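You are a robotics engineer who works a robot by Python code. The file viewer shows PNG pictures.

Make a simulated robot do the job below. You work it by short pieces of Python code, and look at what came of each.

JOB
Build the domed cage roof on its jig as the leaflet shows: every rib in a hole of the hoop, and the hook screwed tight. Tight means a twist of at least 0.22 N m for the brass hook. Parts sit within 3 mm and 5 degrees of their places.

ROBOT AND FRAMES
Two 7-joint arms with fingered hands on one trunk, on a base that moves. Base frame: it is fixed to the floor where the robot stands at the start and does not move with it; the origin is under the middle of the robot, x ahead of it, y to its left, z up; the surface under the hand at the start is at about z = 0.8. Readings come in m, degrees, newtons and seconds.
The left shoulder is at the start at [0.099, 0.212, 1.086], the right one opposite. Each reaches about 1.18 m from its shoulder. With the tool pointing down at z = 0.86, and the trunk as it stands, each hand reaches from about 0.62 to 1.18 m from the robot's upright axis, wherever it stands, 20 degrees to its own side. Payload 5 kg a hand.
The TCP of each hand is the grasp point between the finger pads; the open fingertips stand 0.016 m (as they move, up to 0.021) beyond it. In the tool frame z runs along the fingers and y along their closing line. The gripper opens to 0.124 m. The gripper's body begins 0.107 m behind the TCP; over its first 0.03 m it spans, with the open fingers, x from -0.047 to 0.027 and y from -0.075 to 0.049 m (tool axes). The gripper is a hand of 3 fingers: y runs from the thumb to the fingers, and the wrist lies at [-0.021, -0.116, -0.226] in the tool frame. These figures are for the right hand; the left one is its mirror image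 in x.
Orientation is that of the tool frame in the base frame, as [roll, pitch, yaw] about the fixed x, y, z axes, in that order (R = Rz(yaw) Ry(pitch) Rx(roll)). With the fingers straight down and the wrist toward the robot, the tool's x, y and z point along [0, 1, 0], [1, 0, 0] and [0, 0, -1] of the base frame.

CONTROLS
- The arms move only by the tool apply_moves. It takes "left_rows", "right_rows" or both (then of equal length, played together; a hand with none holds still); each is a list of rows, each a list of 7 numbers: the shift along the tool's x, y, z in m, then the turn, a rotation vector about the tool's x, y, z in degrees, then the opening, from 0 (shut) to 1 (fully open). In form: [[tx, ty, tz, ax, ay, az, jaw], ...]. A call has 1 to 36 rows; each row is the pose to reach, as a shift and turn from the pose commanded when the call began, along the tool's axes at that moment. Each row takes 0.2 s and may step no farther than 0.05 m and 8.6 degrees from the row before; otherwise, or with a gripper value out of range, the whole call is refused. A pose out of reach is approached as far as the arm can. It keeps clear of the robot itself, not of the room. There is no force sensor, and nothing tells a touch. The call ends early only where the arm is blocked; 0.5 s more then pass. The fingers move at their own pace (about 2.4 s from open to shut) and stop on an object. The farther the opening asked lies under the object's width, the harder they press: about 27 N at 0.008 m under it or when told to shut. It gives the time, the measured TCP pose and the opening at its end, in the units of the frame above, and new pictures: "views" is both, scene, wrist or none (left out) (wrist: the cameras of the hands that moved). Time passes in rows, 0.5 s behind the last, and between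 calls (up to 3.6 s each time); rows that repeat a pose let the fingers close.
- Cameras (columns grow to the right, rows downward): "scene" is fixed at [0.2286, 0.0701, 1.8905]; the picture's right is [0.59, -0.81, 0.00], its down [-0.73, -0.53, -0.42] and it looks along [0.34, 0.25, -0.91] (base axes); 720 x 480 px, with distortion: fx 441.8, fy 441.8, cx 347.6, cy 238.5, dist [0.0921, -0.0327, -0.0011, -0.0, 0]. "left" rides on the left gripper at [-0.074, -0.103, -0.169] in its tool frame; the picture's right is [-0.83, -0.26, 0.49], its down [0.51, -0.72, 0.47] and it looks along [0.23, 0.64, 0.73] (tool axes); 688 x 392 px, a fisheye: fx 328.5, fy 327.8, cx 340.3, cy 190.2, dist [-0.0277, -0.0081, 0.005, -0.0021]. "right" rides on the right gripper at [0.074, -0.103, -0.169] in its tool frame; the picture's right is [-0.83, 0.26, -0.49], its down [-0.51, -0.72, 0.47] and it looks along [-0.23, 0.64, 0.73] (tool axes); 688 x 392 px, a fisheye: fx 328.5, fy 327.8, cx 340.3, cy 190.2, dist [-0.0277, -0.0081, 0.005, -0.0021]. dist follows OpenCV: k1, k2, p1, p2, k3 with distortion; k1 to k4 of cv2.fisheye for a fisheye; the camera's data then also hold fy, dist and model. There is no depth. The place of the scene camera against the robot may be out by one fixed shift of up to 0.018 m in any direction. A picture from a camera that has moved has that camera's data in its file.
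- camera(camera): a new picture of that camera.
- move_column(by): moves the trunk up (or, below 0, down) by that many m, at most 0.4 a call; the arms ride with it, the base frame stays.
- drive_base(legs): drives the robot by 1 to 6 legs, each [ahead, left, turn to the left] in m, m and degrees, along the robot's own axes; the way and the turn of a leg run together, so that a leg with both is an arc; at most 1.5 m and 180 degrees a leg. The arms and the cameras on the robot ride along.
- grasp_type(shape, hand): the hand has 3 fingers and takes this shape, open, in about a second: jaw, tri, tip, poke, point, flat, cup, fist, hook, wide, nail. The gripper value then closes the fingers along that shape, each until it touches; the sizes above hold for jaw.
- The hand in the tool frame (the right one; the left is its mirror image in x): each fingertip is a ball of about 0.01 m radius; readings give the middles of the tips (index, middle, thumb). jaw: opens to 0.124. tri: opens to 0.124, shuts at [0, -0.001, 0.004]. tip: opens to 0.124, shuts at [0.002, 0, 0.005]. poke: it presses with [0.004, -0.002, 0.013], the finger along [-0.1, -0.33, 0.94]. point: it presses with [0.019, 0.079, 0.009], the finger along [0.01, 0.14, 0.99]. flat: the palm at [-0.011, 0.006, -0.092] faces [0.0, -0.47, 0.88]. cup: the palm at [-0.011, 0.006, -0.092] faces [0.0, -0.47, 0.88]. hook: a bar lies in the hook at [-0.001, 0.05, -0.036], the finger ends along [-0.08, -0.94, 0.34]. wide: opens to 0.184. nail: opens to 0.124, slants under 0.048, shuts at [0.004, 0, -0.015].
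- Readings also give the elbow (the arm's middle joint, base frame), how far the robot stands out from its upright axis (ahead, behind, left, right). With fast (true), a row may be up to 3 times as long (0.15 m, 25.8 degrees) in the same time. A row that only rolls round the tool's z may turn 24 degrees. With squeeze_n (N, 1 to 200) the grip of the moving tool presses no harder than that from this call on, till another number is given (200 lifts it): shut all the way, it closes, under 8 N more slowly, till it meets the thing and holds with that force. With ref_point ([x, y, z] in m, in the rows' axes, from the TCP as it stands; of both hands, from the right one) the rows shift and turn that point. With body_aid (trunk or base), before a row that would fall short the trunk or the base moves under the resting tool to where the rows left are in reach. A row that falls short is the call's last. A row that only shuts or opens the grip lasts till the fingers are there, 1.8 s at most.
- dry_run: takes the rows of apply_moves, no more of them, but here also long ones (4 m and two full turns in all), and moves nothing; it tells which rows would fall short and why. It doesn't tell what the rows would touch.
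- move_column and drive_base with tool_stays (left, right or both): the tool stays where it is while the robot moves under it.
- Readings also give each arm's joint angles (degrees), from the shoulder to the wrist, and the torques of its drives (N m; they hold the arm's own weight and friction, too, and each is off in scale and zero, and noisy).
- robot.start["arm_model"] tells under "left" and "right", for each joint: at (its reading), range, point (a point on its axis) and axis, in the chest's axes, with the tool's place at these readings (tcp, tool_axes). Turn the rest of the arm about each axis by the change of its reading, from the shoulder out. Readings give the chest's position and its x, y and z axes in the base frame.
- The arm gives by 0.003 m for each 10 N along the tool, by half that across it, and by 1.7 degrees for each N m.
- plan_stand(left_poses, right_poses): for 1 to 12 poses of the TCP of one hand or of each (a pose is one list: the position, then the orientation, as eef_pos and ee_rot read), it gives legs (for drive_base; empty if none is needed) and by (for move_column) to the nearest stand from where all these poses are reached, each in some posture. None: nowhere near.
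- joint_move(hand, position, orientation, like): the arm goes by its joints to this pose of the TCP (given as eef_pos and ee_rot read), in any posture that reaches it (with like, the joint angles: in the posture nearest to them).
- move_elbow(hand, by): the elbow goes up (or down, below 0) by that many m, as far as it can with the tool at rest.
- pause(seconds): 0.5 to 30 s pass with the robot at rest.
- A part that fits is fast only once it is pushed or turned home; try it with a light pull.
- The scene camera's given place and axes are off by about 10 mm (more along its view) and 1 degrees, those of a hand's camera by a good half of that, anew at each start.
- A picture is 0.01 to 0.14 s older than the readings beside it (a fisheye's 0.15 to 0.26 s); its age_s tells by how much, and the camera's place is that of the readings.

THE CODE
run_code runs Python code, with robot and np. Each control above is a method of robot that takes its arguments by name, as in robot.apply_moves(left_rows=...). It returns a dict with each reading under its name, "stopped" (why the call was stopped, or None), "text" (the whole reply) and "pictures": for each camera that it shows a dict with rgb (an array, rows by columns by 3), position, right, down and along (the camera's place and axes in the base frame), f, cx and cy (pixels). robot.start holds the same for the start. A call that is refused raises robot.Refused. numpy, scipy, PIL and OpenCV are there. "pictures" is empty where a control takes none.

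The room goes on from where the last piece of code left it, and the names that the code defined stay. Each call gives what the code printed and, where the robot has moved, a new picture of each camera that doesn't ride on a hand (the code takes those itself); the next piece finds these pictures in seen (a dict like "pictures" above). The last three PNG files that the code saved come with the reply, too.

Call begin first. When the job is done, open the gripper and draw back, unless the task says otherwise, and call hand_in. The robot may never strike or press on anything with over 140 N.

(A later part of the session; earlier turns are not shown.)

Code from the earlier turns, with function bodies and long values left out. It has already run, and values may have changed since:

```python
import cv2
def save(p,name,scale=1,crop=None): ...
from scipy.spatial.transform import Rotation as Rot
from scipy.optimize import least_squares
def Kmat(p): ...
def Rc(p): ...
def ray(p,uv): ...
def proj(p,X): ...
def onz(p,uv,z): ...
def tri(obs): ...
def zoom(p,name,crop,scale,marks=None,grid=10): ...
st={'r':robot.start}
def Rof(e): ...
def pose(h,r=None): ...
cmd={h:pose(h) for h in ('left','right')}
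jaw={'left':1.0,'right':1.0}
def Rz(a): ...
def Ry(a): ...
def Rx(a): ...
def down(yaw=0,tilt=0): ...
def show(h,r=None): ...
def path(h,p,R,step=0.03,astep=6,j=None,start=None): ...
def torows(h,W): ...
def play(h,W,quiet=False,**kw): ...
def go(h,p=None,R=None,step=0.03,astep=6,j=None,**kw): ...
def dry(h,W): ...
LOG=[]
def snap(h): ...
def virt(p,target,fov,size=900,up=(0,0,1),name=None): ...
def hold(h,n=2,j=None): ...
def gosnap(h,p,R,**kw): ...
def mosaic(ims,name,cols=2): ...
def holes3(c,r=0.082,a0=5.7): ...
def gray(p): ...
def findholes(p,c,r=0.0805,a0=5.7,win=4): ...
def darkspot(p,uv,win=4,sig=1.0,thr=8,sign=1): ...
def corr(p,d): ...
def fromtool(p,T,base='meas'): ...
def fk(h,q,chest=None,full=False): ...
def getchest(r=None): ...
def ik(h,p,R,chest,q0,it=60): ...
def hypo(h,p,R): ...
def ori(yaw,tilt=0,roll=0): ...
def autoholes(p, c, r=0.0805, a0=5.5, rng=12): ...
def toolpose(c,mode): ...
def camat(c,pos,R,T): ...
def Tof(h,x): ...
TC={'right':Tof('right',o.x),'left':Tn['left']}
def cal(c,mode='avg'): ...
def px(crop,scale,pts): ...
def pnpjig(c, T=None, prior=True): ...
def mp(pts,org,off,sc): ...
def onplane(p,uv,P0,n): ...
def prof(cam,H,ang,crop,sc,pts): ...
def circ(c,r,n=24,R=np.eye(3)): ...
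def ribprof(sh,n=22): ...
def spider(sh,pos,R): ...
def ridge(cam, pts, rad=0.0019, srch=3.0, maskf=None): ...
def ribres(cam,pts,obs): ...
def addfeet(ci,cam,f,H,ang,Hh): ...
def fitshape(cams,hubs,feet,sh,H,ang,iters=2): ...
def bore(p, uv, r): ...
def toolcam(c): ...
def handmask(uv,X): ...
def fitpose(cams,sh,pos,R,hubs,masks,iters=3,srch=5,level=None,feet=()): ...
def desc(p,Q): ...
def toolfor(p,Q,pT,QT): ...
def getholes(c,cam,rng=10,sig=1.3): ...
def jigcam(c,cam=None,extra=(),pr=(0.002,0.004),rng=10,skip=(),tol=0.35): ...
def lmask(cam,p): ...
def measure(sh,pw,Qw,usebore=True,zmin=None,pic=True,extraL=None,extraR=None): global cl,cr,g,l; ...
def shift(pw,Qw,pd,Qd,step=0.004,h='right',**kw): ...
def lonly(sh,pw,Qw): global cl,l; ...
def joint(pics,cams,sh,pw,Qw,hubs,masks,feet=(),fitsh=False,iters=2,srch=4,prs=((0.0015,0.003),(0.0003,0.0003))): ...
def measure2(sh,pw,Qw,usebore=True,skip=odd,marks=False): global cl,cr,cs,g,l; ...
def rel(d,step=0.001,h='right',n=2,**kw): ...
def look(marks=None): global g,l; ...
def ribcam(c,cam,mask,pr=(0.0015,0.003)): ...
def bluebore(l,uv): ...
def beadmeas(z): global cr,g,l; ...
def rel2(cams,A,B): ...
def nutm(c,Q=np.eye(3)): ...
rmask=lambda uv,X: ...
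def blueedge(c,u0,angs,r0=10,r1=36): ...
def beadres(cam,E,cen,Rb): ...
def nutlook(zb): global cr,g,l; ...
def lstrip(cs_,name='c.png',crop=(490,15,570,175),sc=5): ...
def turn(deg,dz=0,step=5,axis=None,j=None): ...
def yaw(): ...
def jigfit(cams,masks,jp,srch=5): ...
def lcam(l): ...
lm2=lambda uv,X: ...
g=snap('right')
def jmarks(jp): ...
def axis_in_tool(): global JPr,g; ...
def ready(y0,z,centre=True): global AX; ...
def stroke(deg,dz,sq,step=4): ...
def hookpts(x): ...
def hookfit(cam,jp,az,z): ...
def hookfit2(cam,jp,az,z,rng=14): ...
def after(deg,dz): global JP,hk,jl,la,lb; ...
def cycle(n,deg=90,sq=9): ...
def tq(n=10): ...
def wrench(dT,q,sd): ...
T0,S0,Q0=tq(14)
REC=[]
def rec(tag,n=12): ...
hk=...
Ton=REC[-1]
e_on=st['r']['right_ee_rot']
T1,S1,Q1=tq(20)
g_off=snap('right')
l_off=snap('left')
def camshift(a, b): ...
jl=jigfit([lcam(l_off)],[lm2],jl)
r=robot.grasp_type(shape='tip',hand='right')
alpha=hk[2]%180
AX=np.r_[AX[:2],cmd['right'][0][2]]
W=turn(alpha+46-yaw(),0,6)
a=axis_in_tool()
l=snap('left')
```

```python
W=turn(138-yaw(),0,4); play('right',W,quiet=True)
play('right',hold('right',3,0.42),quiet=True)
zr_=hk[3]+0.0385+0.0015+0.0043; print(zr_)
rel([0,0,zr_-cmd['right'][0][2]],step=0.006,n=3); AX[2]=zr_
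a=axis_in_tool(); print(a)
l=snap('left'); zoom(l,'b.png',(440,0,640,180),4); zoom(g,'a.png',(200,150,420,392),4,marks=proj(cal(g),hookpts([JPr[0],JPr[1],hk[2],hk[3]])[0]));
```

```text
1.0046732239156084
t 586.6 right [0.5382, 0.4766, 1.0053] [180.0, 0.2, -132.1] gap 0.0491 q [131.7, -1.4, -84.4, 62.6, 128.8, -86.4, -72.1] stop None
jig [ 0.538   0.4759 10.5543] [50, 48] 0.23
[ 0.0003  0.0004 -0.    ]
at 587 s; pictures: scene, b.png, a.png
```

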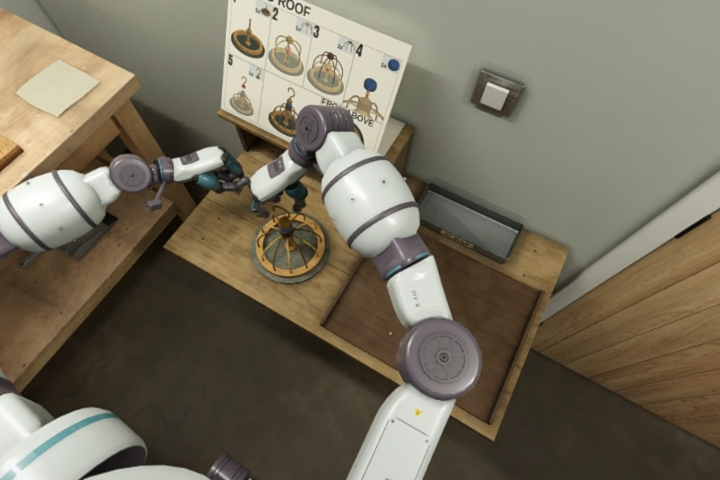

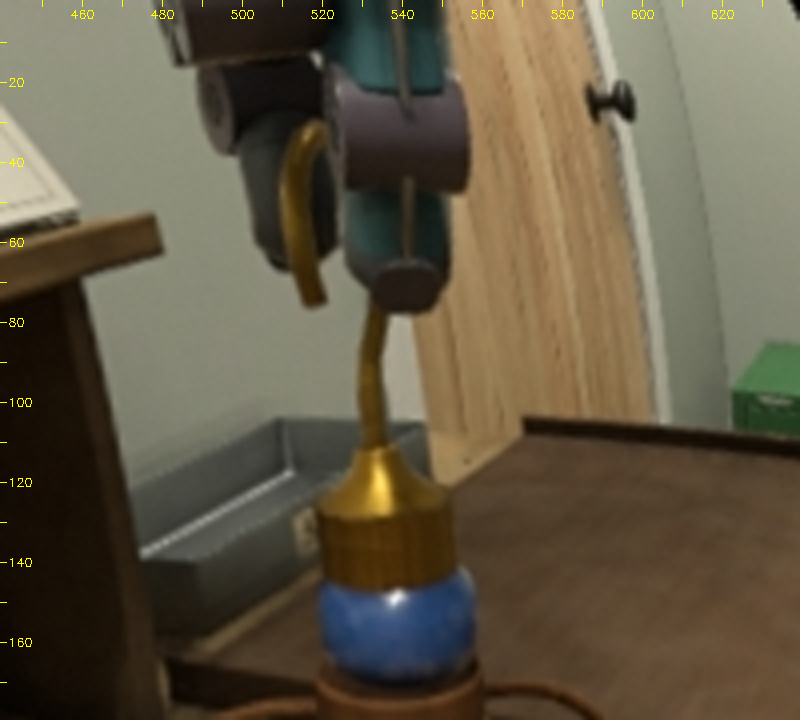

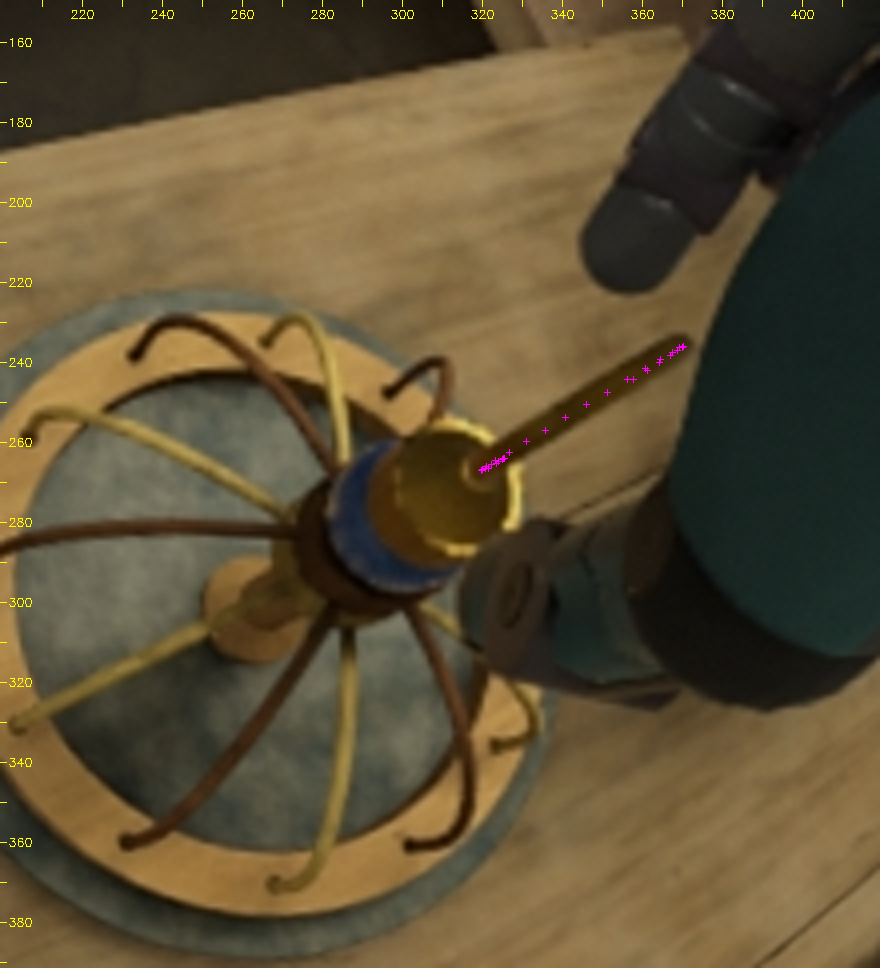

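```python
def push(y_end,n=16):
    global hk,jl,g_on,l_on
    play('right',hold('right',4,0.225),quiet=True)
    W=turn(y_end-yaw(),0,1.0); play('right',W+[W[-1]]*2,quiet=True)
    g_on=snap('right'); l_on=snap('left'); e_on=st['r']['right_ee_rot']; print('tips',st['r']['right_fingertips'],st['r']['right_finger_gap'])
    Ta,Sa,Qa=tq(n); g_on2=snap('right')
    play('right',hold('right',4,0.45),quiet=True)
    Tb,Sb,Qb=tq(n); g_off=snap('right'); l_off=snap('left')
    w,sd=wrench(Ta-Tb,Qb,np.array([.4,.45,.45,.4,.07,.07,.06])*np.sqrt(2/n)); print('yaw',y_end,'reading on/off',e_on,st['r']['right_ee_rot'],'\nwrench',w.round(2),'sd',sd[5].round(3))
    camshift(g_on,g_off); camshift(g_on2,g_off)
    jl=jigfit([lcam(l_off)],[lm2],jl)
    mosaic([zoom(c,None,(290,170,410,320),5) for c in(g_on,g_off)],'a.png'); lstrip([l_on,l_off],crop=(470,0,590,180),sc=4)
    return l_off,g_off
l_off,g_off=push(122)
```

```text
tips [[0.0018, 0.0252, 0.0049], [-0.0122, -0.0038, -0.0565], [-0.0009, -0.0259, 0.0034]] 0.0301
yaw 122 reading on/off [-179.9, -0.1, -147.9] [-179.9, -0.1, -148.1] 
wrench [-2.02  1.48 -0.48  0.06 -0.11 -0.18] sd 0.086
n 170 shift mm [-0.6   0.17  1.06] turn deg [ 0.091 -0.03  -0.001] sd 0.009 => N m -0.001
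n 210 shift mm [-0.33  0.19  0.04] turn deg [ 0.009  0.009 -0.103] sd 0.008 => N m -0.061
jig [ 0.5388  0.4777 10.7257] [43, 41] 0.51
at 610 s; pictures: scene, a.png, c.png
```

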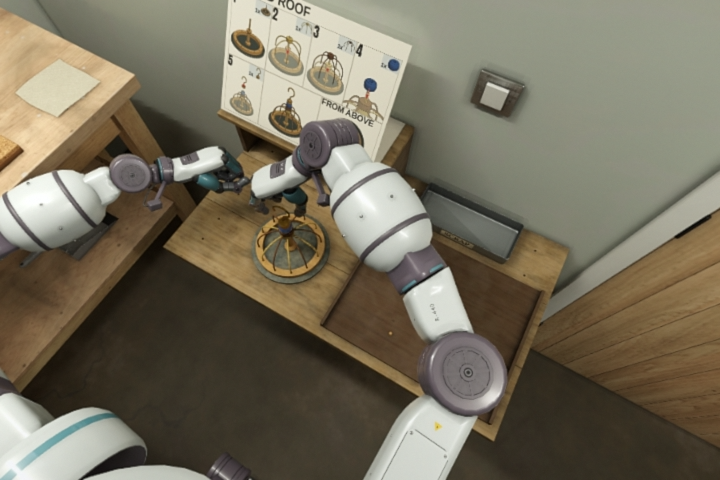

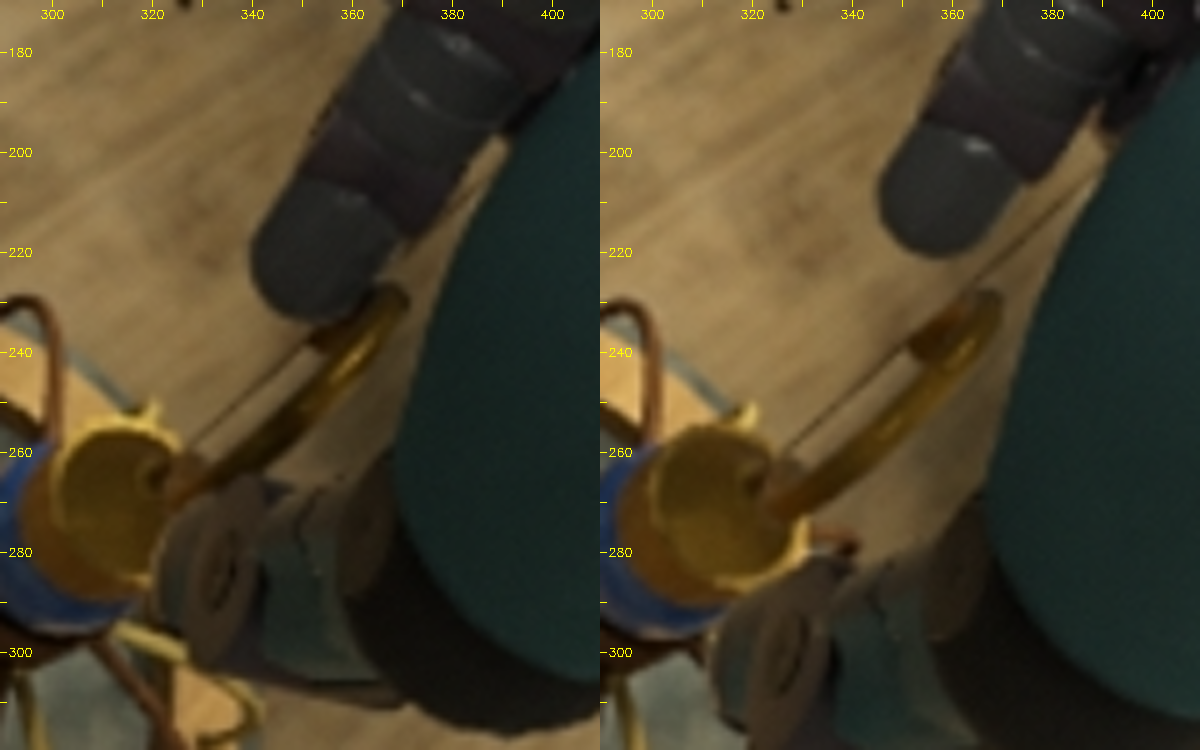

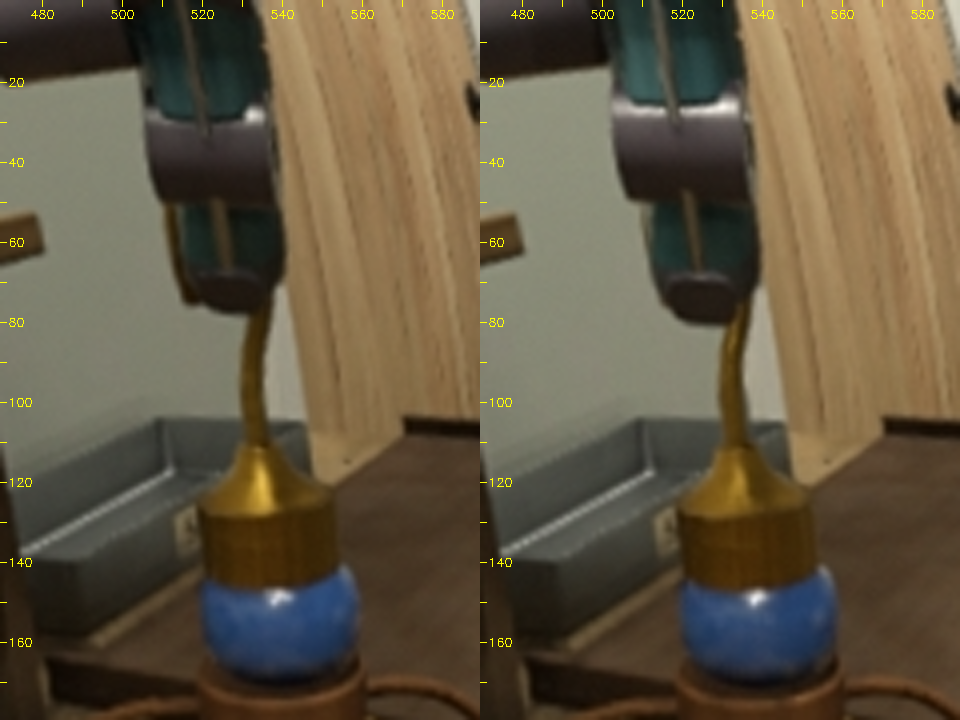

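```python
def backoff(y):
    W=turn(y-yaw(),0,3); play('right',W+[W[-1]]*2,quiet=True)
def ringaz(g,az):
    c=cal(g); jp=jigfit([c],[rmask],jl,srch=4)
    x=np.array([jp[0],jp[1],az,hk[3]]); mk=lambda uv,X: handmask2(uv)
    for it in range(3):
        pts=hookpts(x); obs=[o for o in ridge(c,np.vstack([pts,pts+[0,0,1]]),rad=0.0021,srch=4 if it==0 else 2,maskf=mk) if o[0]==0]
        o=least_squares(lambda x:np.r_[ribres(c,hookpts(x),obs)/0.4,(x[:2]-jp[:2])/0.001,(x[3]-hk[3])/0.0005],x,loss='soft_l1',x_scale=[.001,.001,1,.001]); x=o.x
    print('ring az %.1f (rel jig %.1f)'%(x[2],x[2]-jp[2]),len(obs)); return x
handmask2=lambda uv: uv[0]>366 or uv[1]>270 or uv[0]<326
ringaz(g_off,hk[2])
def push(y_end,jw,n=16,mid=None):
    global hk,jl,g_on,l_on,g_on2
    play('right',hold('right',4,jw),quiet=True); print('free',st['r']['right_fingertips'],st['r']['right_finger_gap'])
    W=turn(y_end-yaw(),0,1.0); play('right',W+[W[-1]]*2,quiet=True)
    g_on=snap('right'); l_on=snap('left'); e_on=st['r']['right_ee_rot']; print('tips',st['r']['right_fingertips'],st['r']['right_finger_gap'])
    Ta,Sa,Qa=tq(n); g_on2=snap('right'); print('tips',st['r']['right_fingertips'],st['r']['right_finger_gap'])
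    play('right',hold('right',4,0.45),quiet=True)
    Tb,Sb,Qb=tq(n); g_off=snap('right'); l_off=snap('left')
    w,sd=wrench(Ta-Tb,Qb,np.array([.4,.45,.45,.4,.07,.07,.06])*np.sqrt(2/n)); print('yaw',y_end,'reading on/off',e_on,st['r']['right_ee_rot'],'\nwrench',w.round(2),'sd',sd[5].round(3),'dT',(Ta-Tb).round(2))
    camshift(g_on,g_off); camshift(g_on2,g_off)
    jl=jigfit([lcam(l_off)],[lm2],jl)
    mosaic([zoom(c,None,(290,170,410,320),5) for c in(g_on,g_off)],'a.png'); lstrip([l_on,l_off],crop=(470,0,590,180),sc=4)
    return l_off,g_off
backoff(140)
l_off,g_off=push(120,0.17); ringaz(g_off,hk[2]-4)
```

```text
jig [ 0.5387  0.4764 10.6887] [56, 52] 0.24
ring az -1339.8 (rel jig -1350.5) 10
free [[0.0018, 0.0204, 0.006], [-0.0119, -0.0041, -0.0568], [0.0001, -0.0225, 0.004]] 0.0226
tips [[0.0035, 0.0168, 0.0061], [-0.0129, -0.0043, -0.0589], [-0.0053, -0.0204, 0.0028]] 0.0182
tips [[0.0035, 0.0168, 0.0061], [-0.0121, -0.0046, -0.058], [-0.0053, -0.0204, 0.0028]] 0.0182
yaw 120 reading on/off [180.0, 0.1, -149.8] [-179.9, -0.1, -150.1] 
wrench [-2.01  0.4  -1.14  0.07 -0.02 -0.19] sd 0.085 dT [-0.86 -1.07 -0.42  0.81  0.34 -0.02  0.2 ]
n 174 shift mm [-0.14  1.12 -0.1 ] turn deg [ 0.038  0.002 -0.277] sd 0.006 => N m -0.163
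n 163 shift mm [-0.07  0.9   0.19] turn deg [ 0.017 -0.011 -0.27 ] sd 0.007 => N m -0.159
jig [ 0.5387  0.4778 10.7075] [42, 40] 0.5
jig [ 0.5386  0.4765 10.6442] [54, 50] 0.23
ring az -1341.0 (rel jig -1351.7) 9
at 637 s; pictures: scene, a.png, c.png
```

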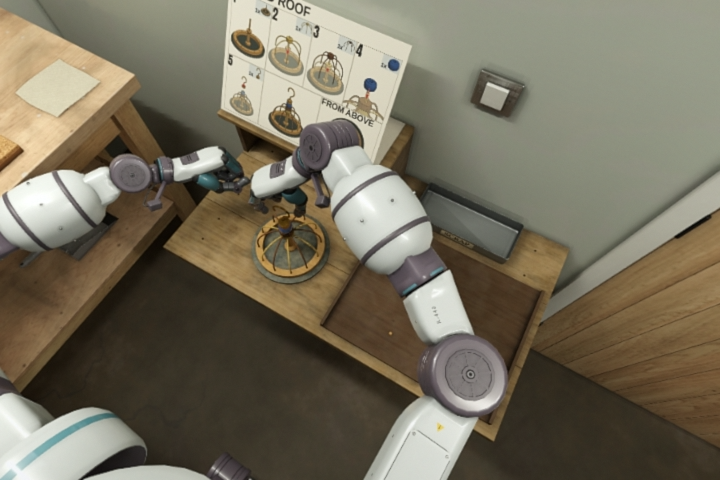

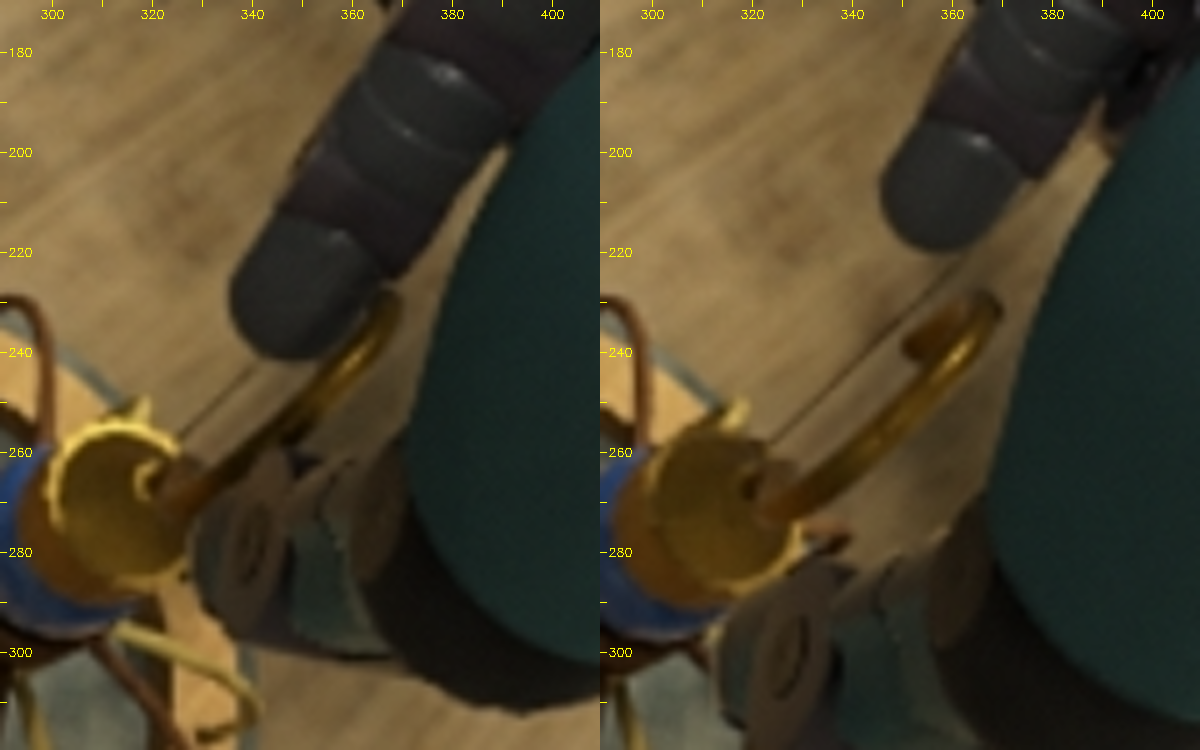

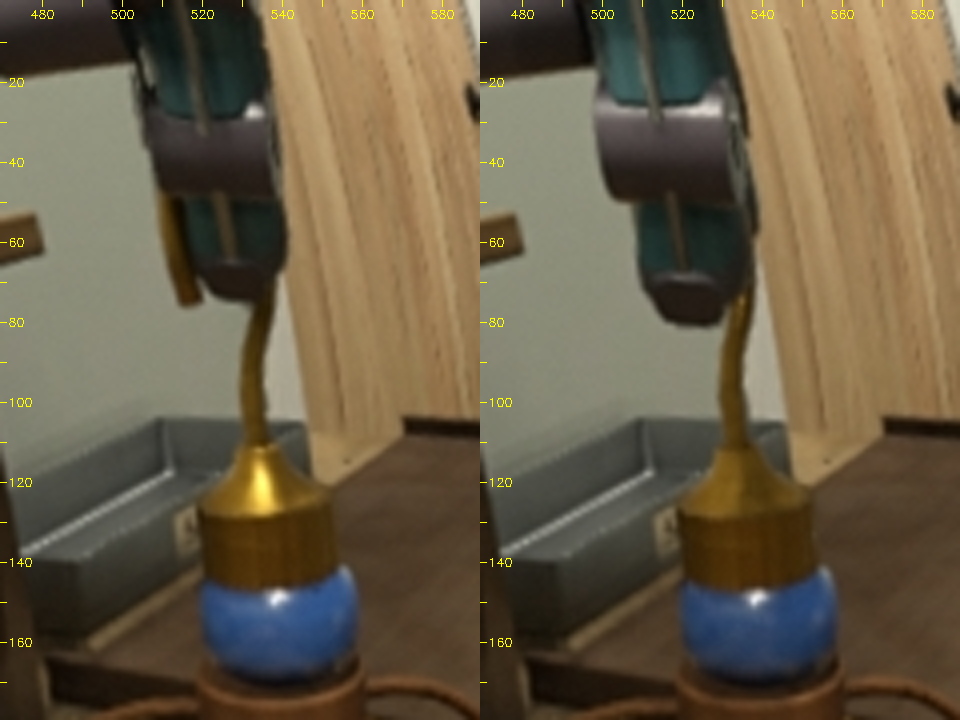

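```python
backoff(138)
l_off,g_off=push(107,0.185); ringaz(g_off,hk[2]-8)
```

```text
free [[0.0017, 0.0212, 0.005], [-0.0129, -0.0038, -0.0575], [0.0005, -0.0233, 0.0026]] 0.0252
tips [[0.0032, 0.0168, 0.0043], [-0.0129, -0.0048, -0.0592], [-0.0044, -0.0248, 0.0041]] 0.0217
tips [[0.0032, 0.0168, 0.0043], [-0.0129, -0.0048, -0.0592], [-0.0044, -0.0248, 0.0041]] 0.0217
yaw 107 reading on/off [179.8, 0.1, -162.8] [179.7, 0.2, -163.1] 
wrench [ 1.12  3.3  -0.33  0.09 -0.05 -0.27] sd 0.079 dT [ 0.02 -1.11  0.29 -0.47 -0.14  1.02  0.12]
n 192 shift mm [ 0.    0.87 -0.17] turn deg [ 0.141  0.001 -0.287] sd 0.006 => N m -0.169
n 176 shift mm [ 0.25  1.1  -0.34] turn deg [ 0.113  0.039 -0.231] sd 0.007 => N m -0.136
jig [ 0.5387  0.4778 10.6401] [38, 40] 0.41
jig [ 0.5382  0.4766 10.7011] [58, 47] 0.39
ring az -1349.9 (rel jig -1360.6) 7
at 666 s; pictures: scene, a.png, c.png
```

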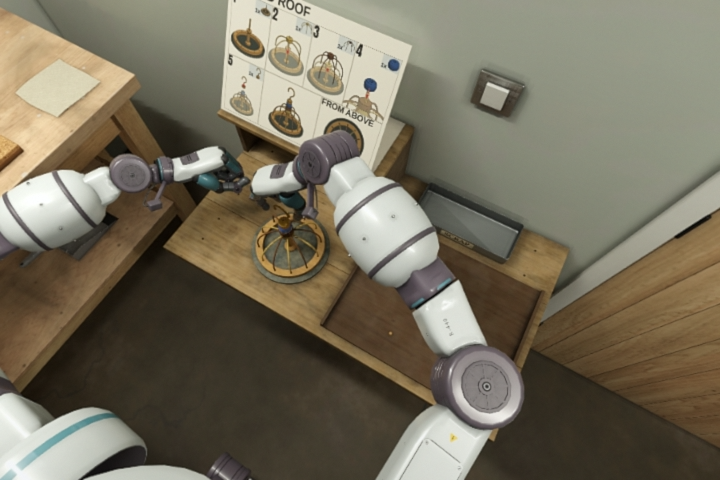

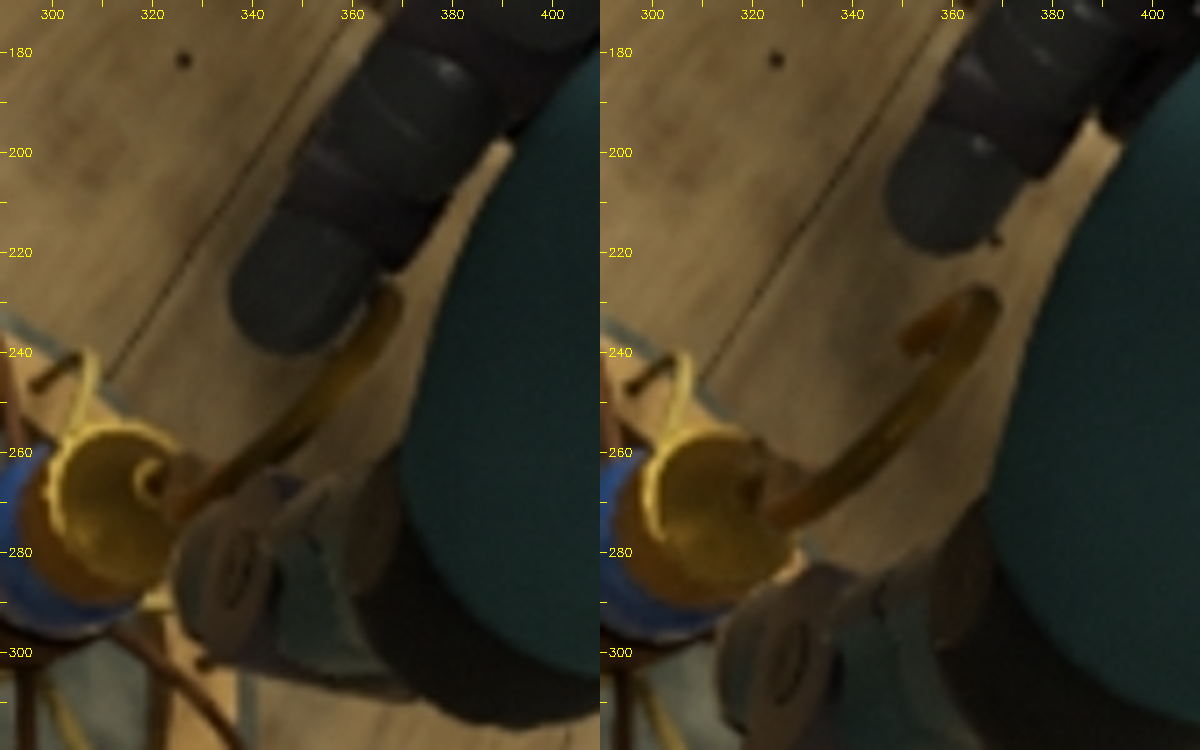

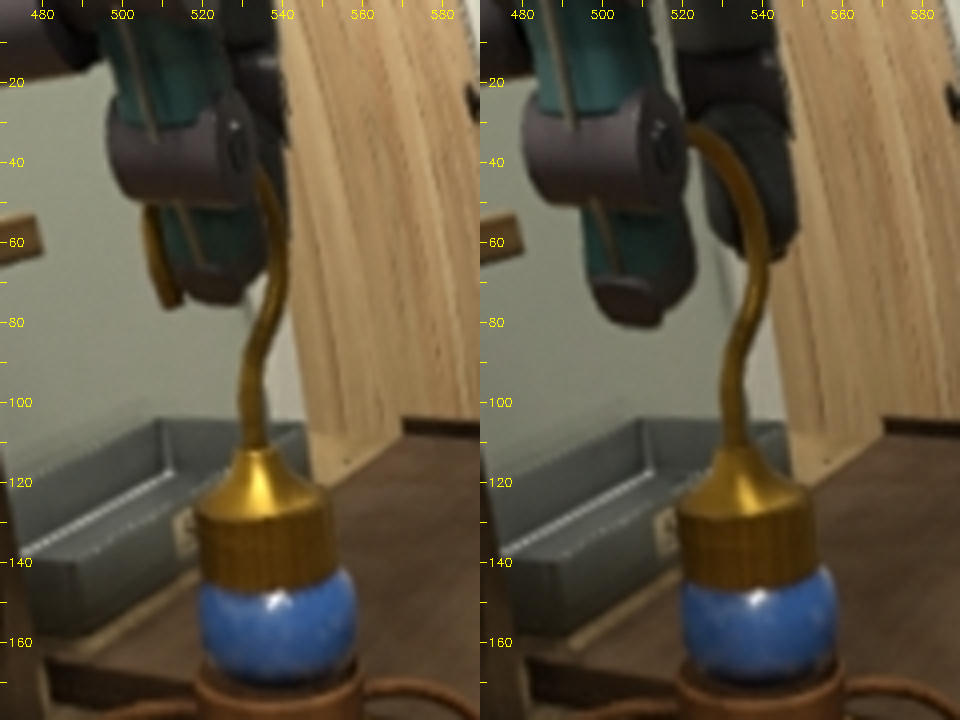

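```python
hk[2]=-1350
backoff(128)
l_off,g_off=push(87,0.185,24); x=ringaz(g_off,hk[2]-17); print(hookfit2(lcam(l_off),jl,x[2],hk[3],8))
```

```text
free [[0.0021, 0.0213, 0.0046], [-0.0136, -0.0039, -0.0567], [0.0003, -0.024, 0.0032]] 0.0223
tips [[0.0032, 0.0174, 0.0037], [-0.0119, -0.0046, -0.0578], [-0.0071, -0.0234, 0.0028]] 0.0221
tips [[0.0032, 0.0174, 0.0037], [-0.0119, -0.0046, -0.0578], [-0.0071, -0.0234, 0.0028]] 0.0221
yaw 87 reading on/off [-179.9, -0.1, 177.3] [-179.9, -0.1, 176.8] 
wrench [ 0.6   0.97 -1.13  0.08 -0.04 -0.3 ] sd 0.055 dT [-0.37 -0.03 -0.77 -0.44 -0.18  0.27  0.2 ]
n 102 shift mm [ 0.2   0.25 -0.53] turn deg [ 0.045  0.    -0.368] sd 0.012 => N m -0.217
n 111 shift mm [ 0.44  0.51 -0.37] turn deg [-0.001  0.046 -0.358] sd 0.013 => N m -0.21
jig [ 0.539   0.4775 10.5936] [39, 37] 0.4
jig [ 0.5379  0.4767 10.5805] [54, 50] 0.23
ring az -1367.5 (rel jig -1378.1) 11
(array([    0.5385,     0.4771, -1367.2035,     0.9599]), 19, np.float64(0.73))
at 705 s; pictures: scene, a.png, c.png
```

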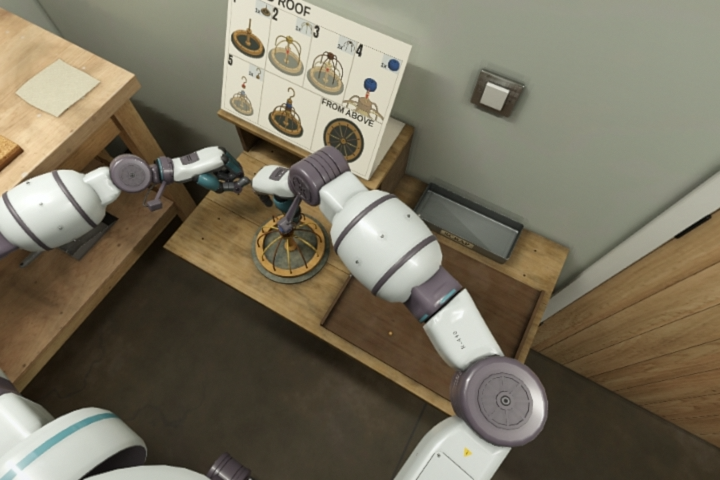

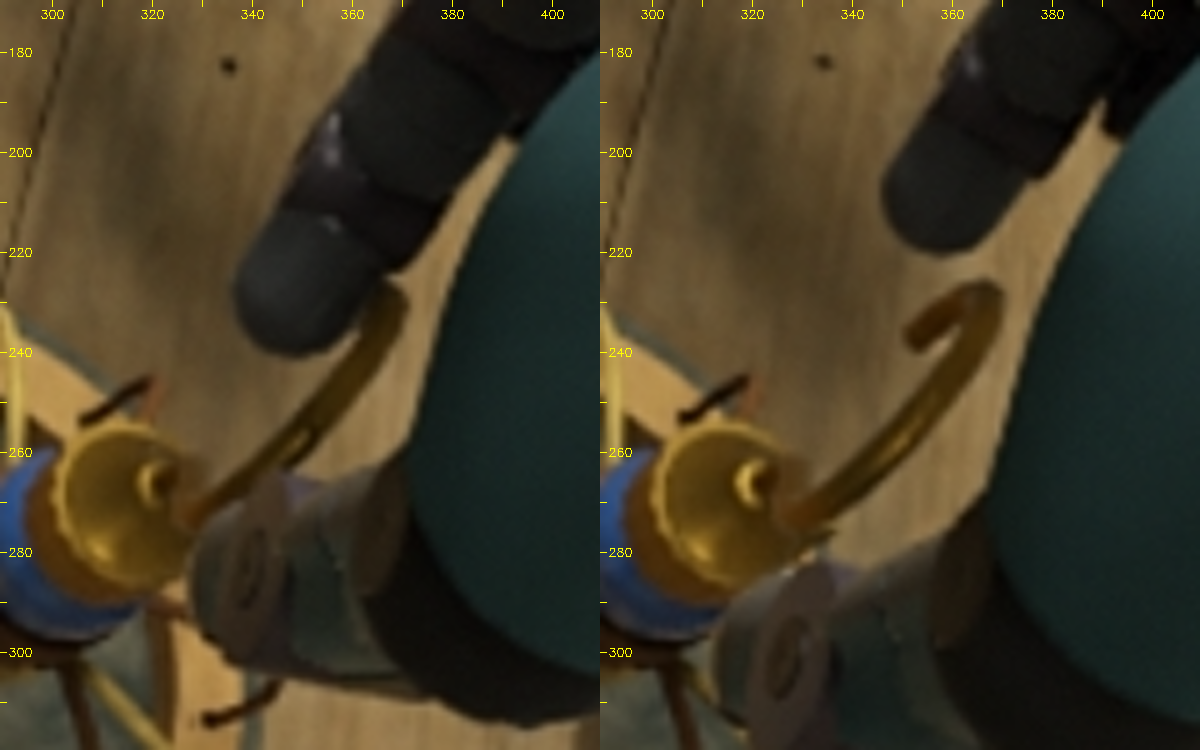

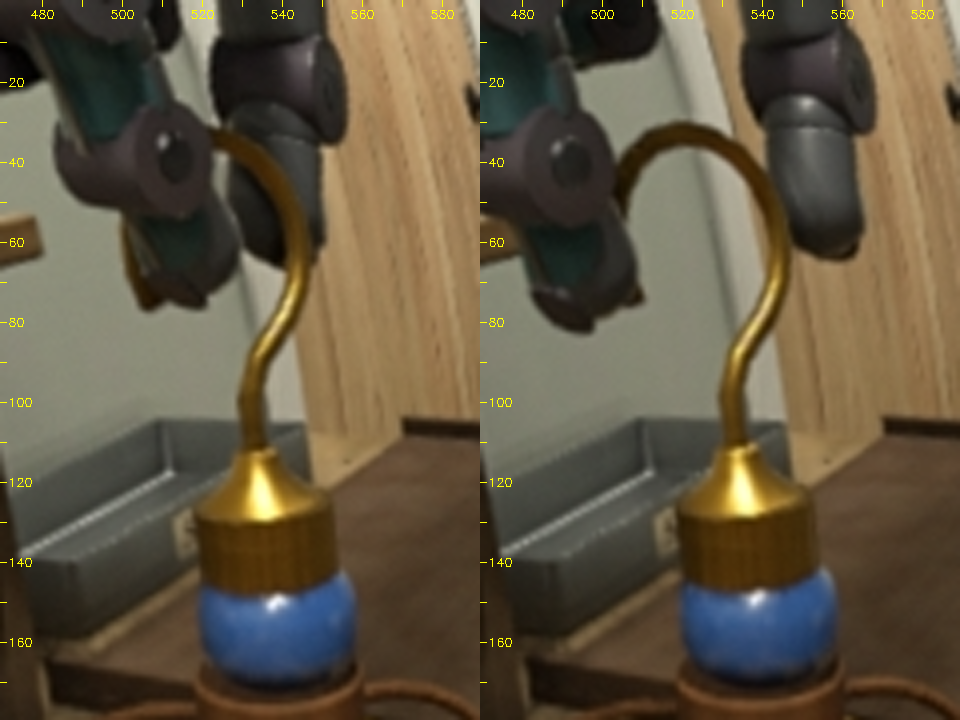

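```python
hk[2]=-1367.3
backoff(110)
l_off,g_off=push(62,0.19,24); x=ringaz(g_off,hk[2]-20); print(hookfit2(lcam(l_off),jl,x[2],hk[3],8))
```

```text
free [[0.0017, 0.0211, 0.0051], [-0.0127, -0.0042, -0.0568], [0.0001, -0.0242, 0.0036]] 0.0227
tips [[0.0025, 0.0153, 0.0048], [-0.0129, -0.0043, -0.0616], [-0.0044, -0.0249, 0.0035]] 0.0211
tips [[0.0031, 0.0152, 0.0028], [-0.0129, -0.0039, -0.0586], [-0.0044, -0.0249, 0.0035]] 0.0232
yaw 62 reading on/off [-180.0, 0.0, 152.5] [180.0, 0.0, 152.0] 
wrench [ 4.39  4.01 -0.15  0.15 -0.01 -0.16] sd 0.042 dT [ 0.46  0.07  0.58 -2.28 -0.82  1.02  0.17]
n 147 shift mm [ 1.38  0.94 -0.43] turn deg [ 0.102 -0.089 -0.34 ] sd 0.018 => N m -0.2
n 146 shift mm [1.28 1.12 0.33] turn deg [ 0.093 -0.155 -0.236] sd 0.018 => N m -0.139
jig [ 0.5394  0.4769 10.4079] [42, 41] 0.6
jig [ 0.5386  0.478  10.5466] [52, 52] 0.36
ring az -1393.0 (rel jig -1403.5) 8
(array([    0.5392,     0.4767, -1396.3756,     0.9596]), 26, np.float64(0.72))
at 746 s; pictures: scene, a.png, c.png
```

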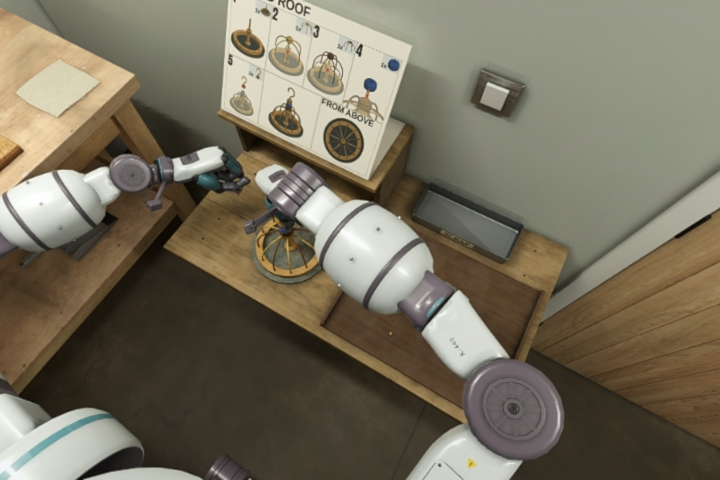

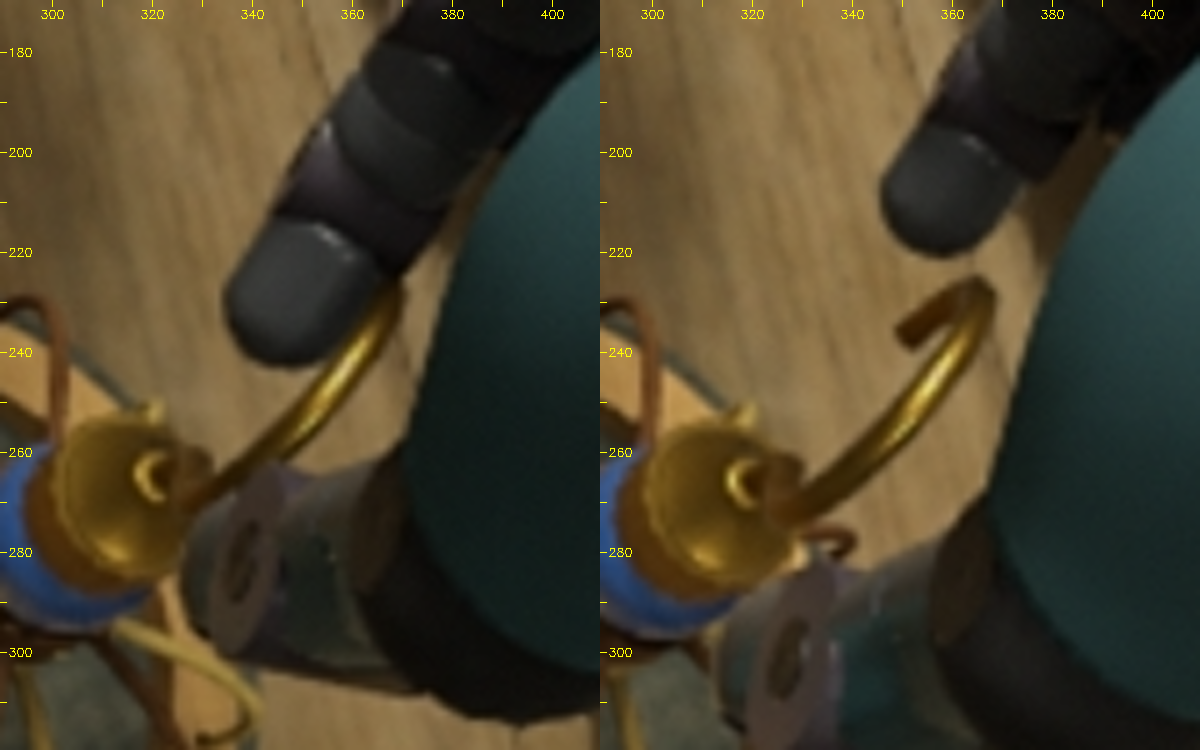

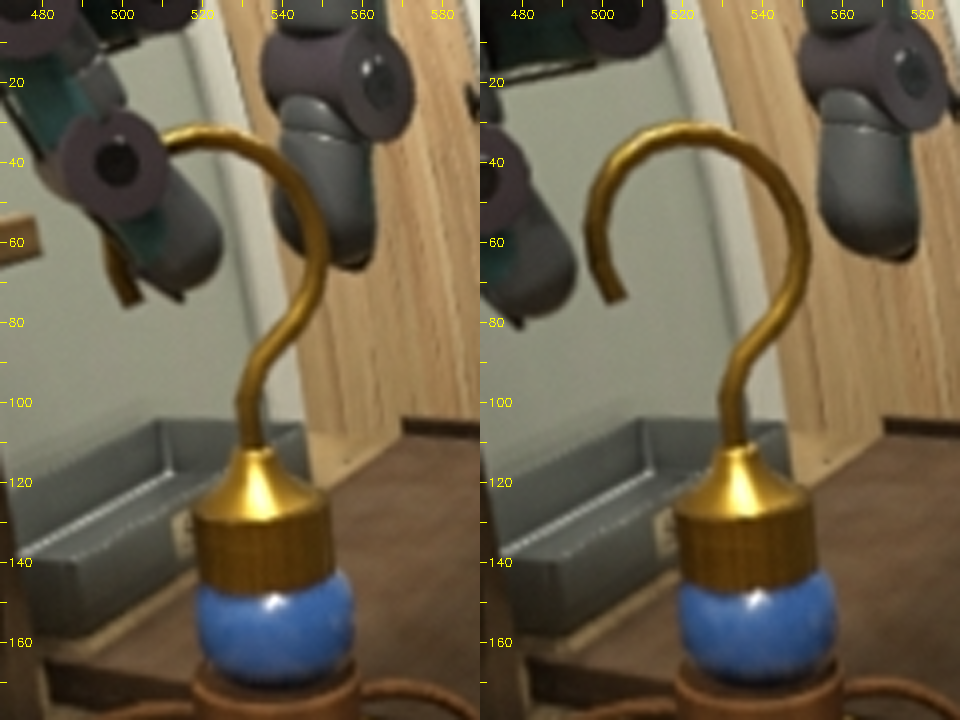

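```python
def wrench4(dT,q,n,mom=0.02):
    sd=np.sqrt(np.array([.4,.45,.45,.4,.07,.07,.06])**2*2/n+(0.05*dT)**2)
    P_,Rt,pts,axs=fk('right',q,None,True); J=np.vstack([np.cross(axs,P_+Rt@[0,0.0,0.002]-pts).T,axs.T])
    A=np.vstack([J.T/sd[:,None],np.eye(6)[3:5]/mom]); b=np.r_[dT/sd,0,0]
    w,*_=np.linalg.lstsq(A,b,rcond=None); C=np.linalg.inv(A.T@A)
    return 'F tool %s  M %s  sd %.3f chi2 %.1f'%((Rt.T@w[:3]).round(1),w[3:].round(3),np.sqrt(C[5,5]),np.sum((A@w-b)**2))
data={120:([-0.86,-1.07,-0.42,0.81,0.34,-0.02,0.2],16),107:([0.02,-1.11,0.29,-0.47,-0.14,1.02,0.12],16),87:([-0.37,-0.03,-0.77,-0.44,-0.18,0.27,0.2],24),62:([0.46,0.07,0.58,-2.28,-0.82,1.02,0.17],24)}
for y,(dT,n) in data.items():
    c=[c for c in LOG if c.get('h')=='right' and abs(np.degrees(np.arctan2(c['cmd'][1][1,1],c['cmd'][1][0,1]))-y)<0.1 and c['cmd'][0][2]>1.0][-3:]
    print(y,wrench4(np.array(dT),c[-1]['q'],n))
    Ra,Rb_,Rc_=[Rc(k) for k in c]; print('   camera-data turn',np.degrees(Rot.from_matrix(Rc_@Ra.T).as_rotvec()).round(2),np.degrees(Rot.from_matrix(Rc_@Rb_.T).as_rotvec()).round(2),'dq',np.array(c[-1]['q'])-c[1]['q'])
print('nut',wrench4(Ton['T']-T1,Q1,20,0.05))
a=axis_in_tool(); print(a)
```

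```text
120 F tool [1.3 1.5 1.1]  M [ 0.004  0.002 -0.166]  sd 0.029 chi2 0.6
   camera-data turn [ 0.13  0.05 -0.41] [ 0.12  0.03 -0.42] dq [ 0.   0.   0.   0.  -0.1  0.1  0.3]
107 F tool [-2.3  3.   0.2]  M [ 0.003  0.001 -0.222]  sd 0.029 chi2 1.1
   camera-data turn [-0.01  0.02 -0.35] [-0.03  0.02 -0.34] dq [ 0.1  0.1  0.   0.1 -0.1  0.3  0.4]
87 F tool [-0.7  1.3  1. ]  M [ 0.004  0.    -0.283]  sd 0.027 chi2 9.1
   camera-data turn [-0.1   0.16 -0.43] [-0.1   0.16 -0.43] dq [ 0.1  0.  -0.1  0.1 -0.2  0.2  0.5]
62 F tool [-1.9  6.   0. ]  M [ 0.008  0.004 -0.188]  sd 0.027 chi2 3.2
   camera-data turn [ 0.01  0.02 -0.41] [ 0.02  0.02 -0.34] dq [ 0.1 -0.1  0.  -0.2 -0.2  0.   0.3]
nut F tool [-0.3  1.1 -5.1]  M [ 0.028  0.023 -0.158]  sd 0.034 chi2 2.7
jig [ 0.5386  0.478  10.5582] [54, 52] 0.38
[0.0002 0.002  0.    ]
at 746 s; pictures: none, as the robot has not moved
```

```python
hk[2]=-1394
d=cmd['right'][1]@np.array([-0.0006,0.003,0]); rel(d,step=0.002,n=1,quiet=True); AX=AX+d
import io,contextlib
def ramp(ys,jw,n=10):
    out=[]
    play('right',hold('right',4,jw),quiet=True); t0=np.array(st['r']['right_fingertips'])
    for y in ys:
        W=turn(y-yaw(),0,1.0); play('right',W+[W[-1]],quiet=True); tips=np.array(st['r']['right_fingertips'])
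        T,S_,Q=tq(n); g=snap('right'); l=snap('left'); out.append(dict(y=y,T=T,Q=Q,g=g,l=l,tips=tips,rot=st['r']['right_ee_rot'][2]))
    play('right',hold('right',4,0.45),quiet=True)
    for o_ in out[::-1]:
        if abs(o_['y']-yaw())>0.1:
            W=turn(o_['y']+3-yaw(),0,2); play('right',W,quiet=True); W=turn(-3,0,1.0); play('right',W+[W[-1]],quiet=True)
        o_['T0']=tq(n)[0]; o_['rot0']=st['r']['right_ee_rot'][2]
    az=hk[2]
    for o_ in out:
        with contextlib.redirect_stdout(io.StringIO()): x=ringaz(o_['g'],az)
        az=x[2]
        print(o_['y'],'ring %.1f'%az,'index',((o_['tips']-t0)[0]*1e3).round(1),'thumb',((o_['tips']-t0)[2]*1e3).round(1),wrench4(o_['T']-o_['T0'],o_['Q'],n),'dyaw %.1f'%(o_['rot']-o_['rot0']))
    return out
backoff(86)
RP=ramp([72,68,64,60,56],0.19)
mosaic([zoom(o_['g'],None,(310,190,390,300),3.5) for o_ in RP],'a.png',5); lstrip([o_['l'] for o_ in RP],crop=(480,10,570,170),sc=3)
```

```text
72 ring -1397.2 index [0.  1.3 0.8] thumb [ 0.1 -0.3 -1.6] F tool [ 2.4  0.2 -0.6]  M [-0.008 -0.013 -0.083]  sd 0.037 chi2 10.8 dyaw 0.2
68 ring -1399.3 index [ 0.4  0.9 -0.1] thumb [-3.4  1.8  0.2] F tool [ 0.4 -0.1  0.1]  M [-0.005 -0.016 -0.118]  sd 0.035 chi2 15.4 dyaw 0.0
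64 ring -1401.8 index [ 0.4  0.9 -0.1] thumb [-4.9  1.5 -0.6] F tool [ 0.  -1.4 -0.1]  M [-0.006 -0.011 -0.218]  sd 0.036 chi2 6.7 dyaw 0.5
60 ring -1393.8 index [0.5 1.7 0.2] thumb [-6.7  1.  -1. ] F tool [ 0.1 -1.2 -0.2]  M [-0.003 -0.005 -0.342]  sd 0.037 chi2 3.0 dyaw 0.5
56 ring -1394.6 index [0.7 1.3 1.5] thumb [-8.4  0.5 -0.7] F tool [-0.6 -0.8  0.3]  M [-0.005 -0.004 -0.36 ]  sd 0.037 chi2 2.5 dyaw 0.6
at 820 s; pictures: scene, a.png, c.png
```

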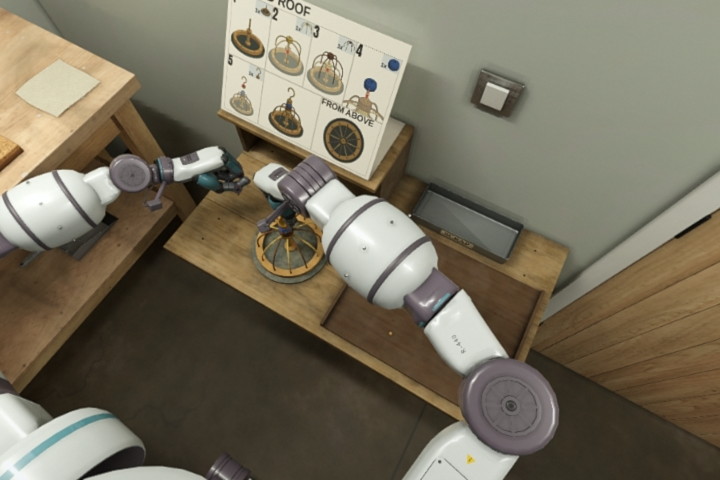

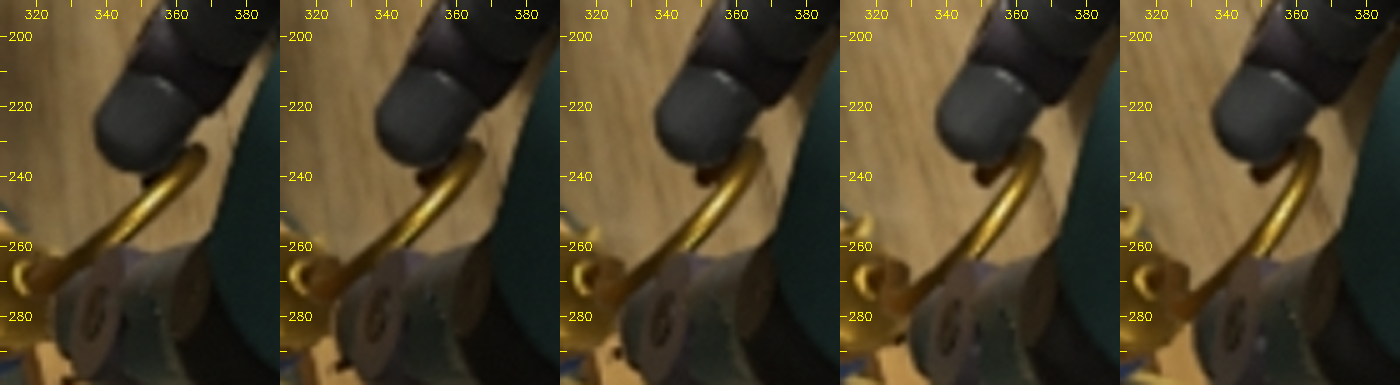

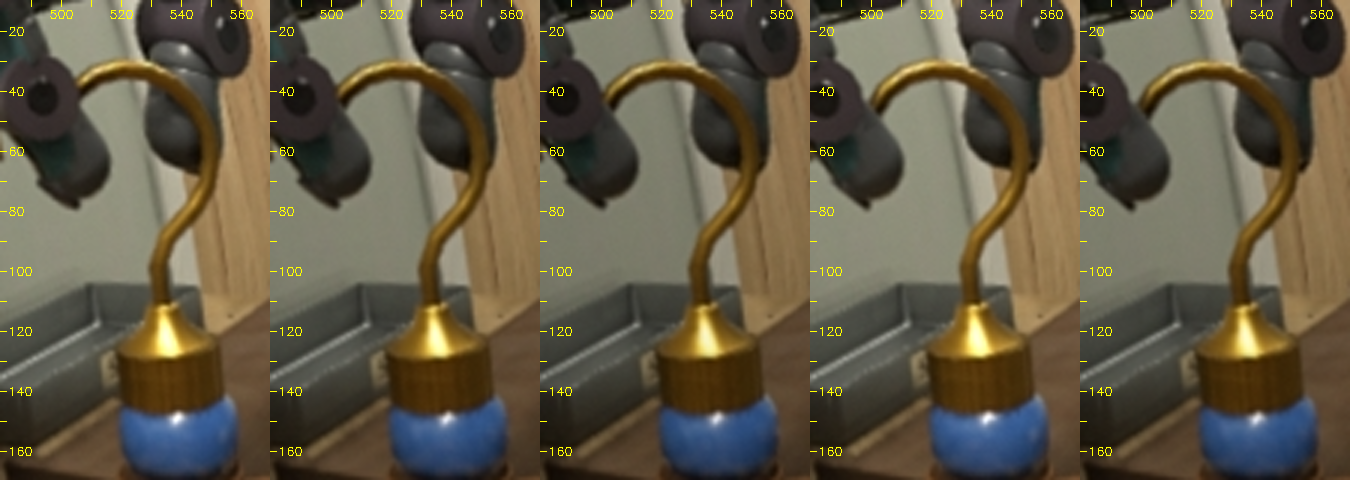

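```python
play('right',hold('right',3,0.55),quiet=True)
rel([0,0,0.075],step=0.01,quiet=True)
FV=[]
for p,R in [([0.52,0.36,1.04],ori(45,10)),([0.60,0.38,1.05],ori(100,10))]:
    go('right',[p[0],p[1],1.08],R,quiet=True); FV.append(gosnap('right',p,R))
l=snap('left'); jl=jigfit([lcam(l)],[lm2],jl)
ims=[]
for v in FV:
    u=proj(cal(v),np.r_[jl[:2],0.87]).round().astype(int); y0=min(u[1]-100,192); ims.append(zoom(v,None,(u[0]-100,y0,u[0]+110,y0+200),3.5))
mosaic(ims,'a.png'); zoom(l,'b.png',(425,15,650,370),3)
for yw,roll in((20,15),(30,15),(10,15)):
    R=ori(yw,0,roll); print(yw,R[:,2],ik('right',np.array([0.57,0.375,0.83]),R,getchest(),st['r']['right_joint angles'],80))
```

```text
t 826.1 right [0.5198, 0.3584, 1.0395] [170.0, -0.1, 135.0] gap 0.066 q [147.2, 27.4, -98.0, 114.7, 72.2, -51.1, 55.1] stop None
t 829.4 right [0.6011, 0.3775, 1.0505] [170.1, 0.2, -170.0] gap 0.066 q [128.1, 18.3, -79.1, 78.8, 121.2, -65.8, -42.4] stop None
jig [ 0.5387  0.4778 10.556 ] [44, 43] 0.42
20 [-0.0885  0.2432 -0.9659] (array([103.9635,  22.0694, -75.4623, 105.3339,  47.3402, -70.7143,  66.2473]), np.float64(7.991644876003433e-17), np.float64(38.66610257049825))
30 [-0.1294  0.2241 -0.9659] (array([106.5463,  23.3689, -77.7798, 103.0708,  55.5684, -63.5484,  55.1441]), np.float64(4.66255920066265e-16), np.float64(40.92917265314365))
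10 [-0.0449  0.2549 -0.9659] (array([104.19  ,  20.7704, -76.4672, 106.8162,  41.804 , -76.8413,  77.8887]), np.float64(1.6272907961174463e-16), np.float64(37.183799404547926))
at 829 s; pictures: scene, a.png, b.png
```

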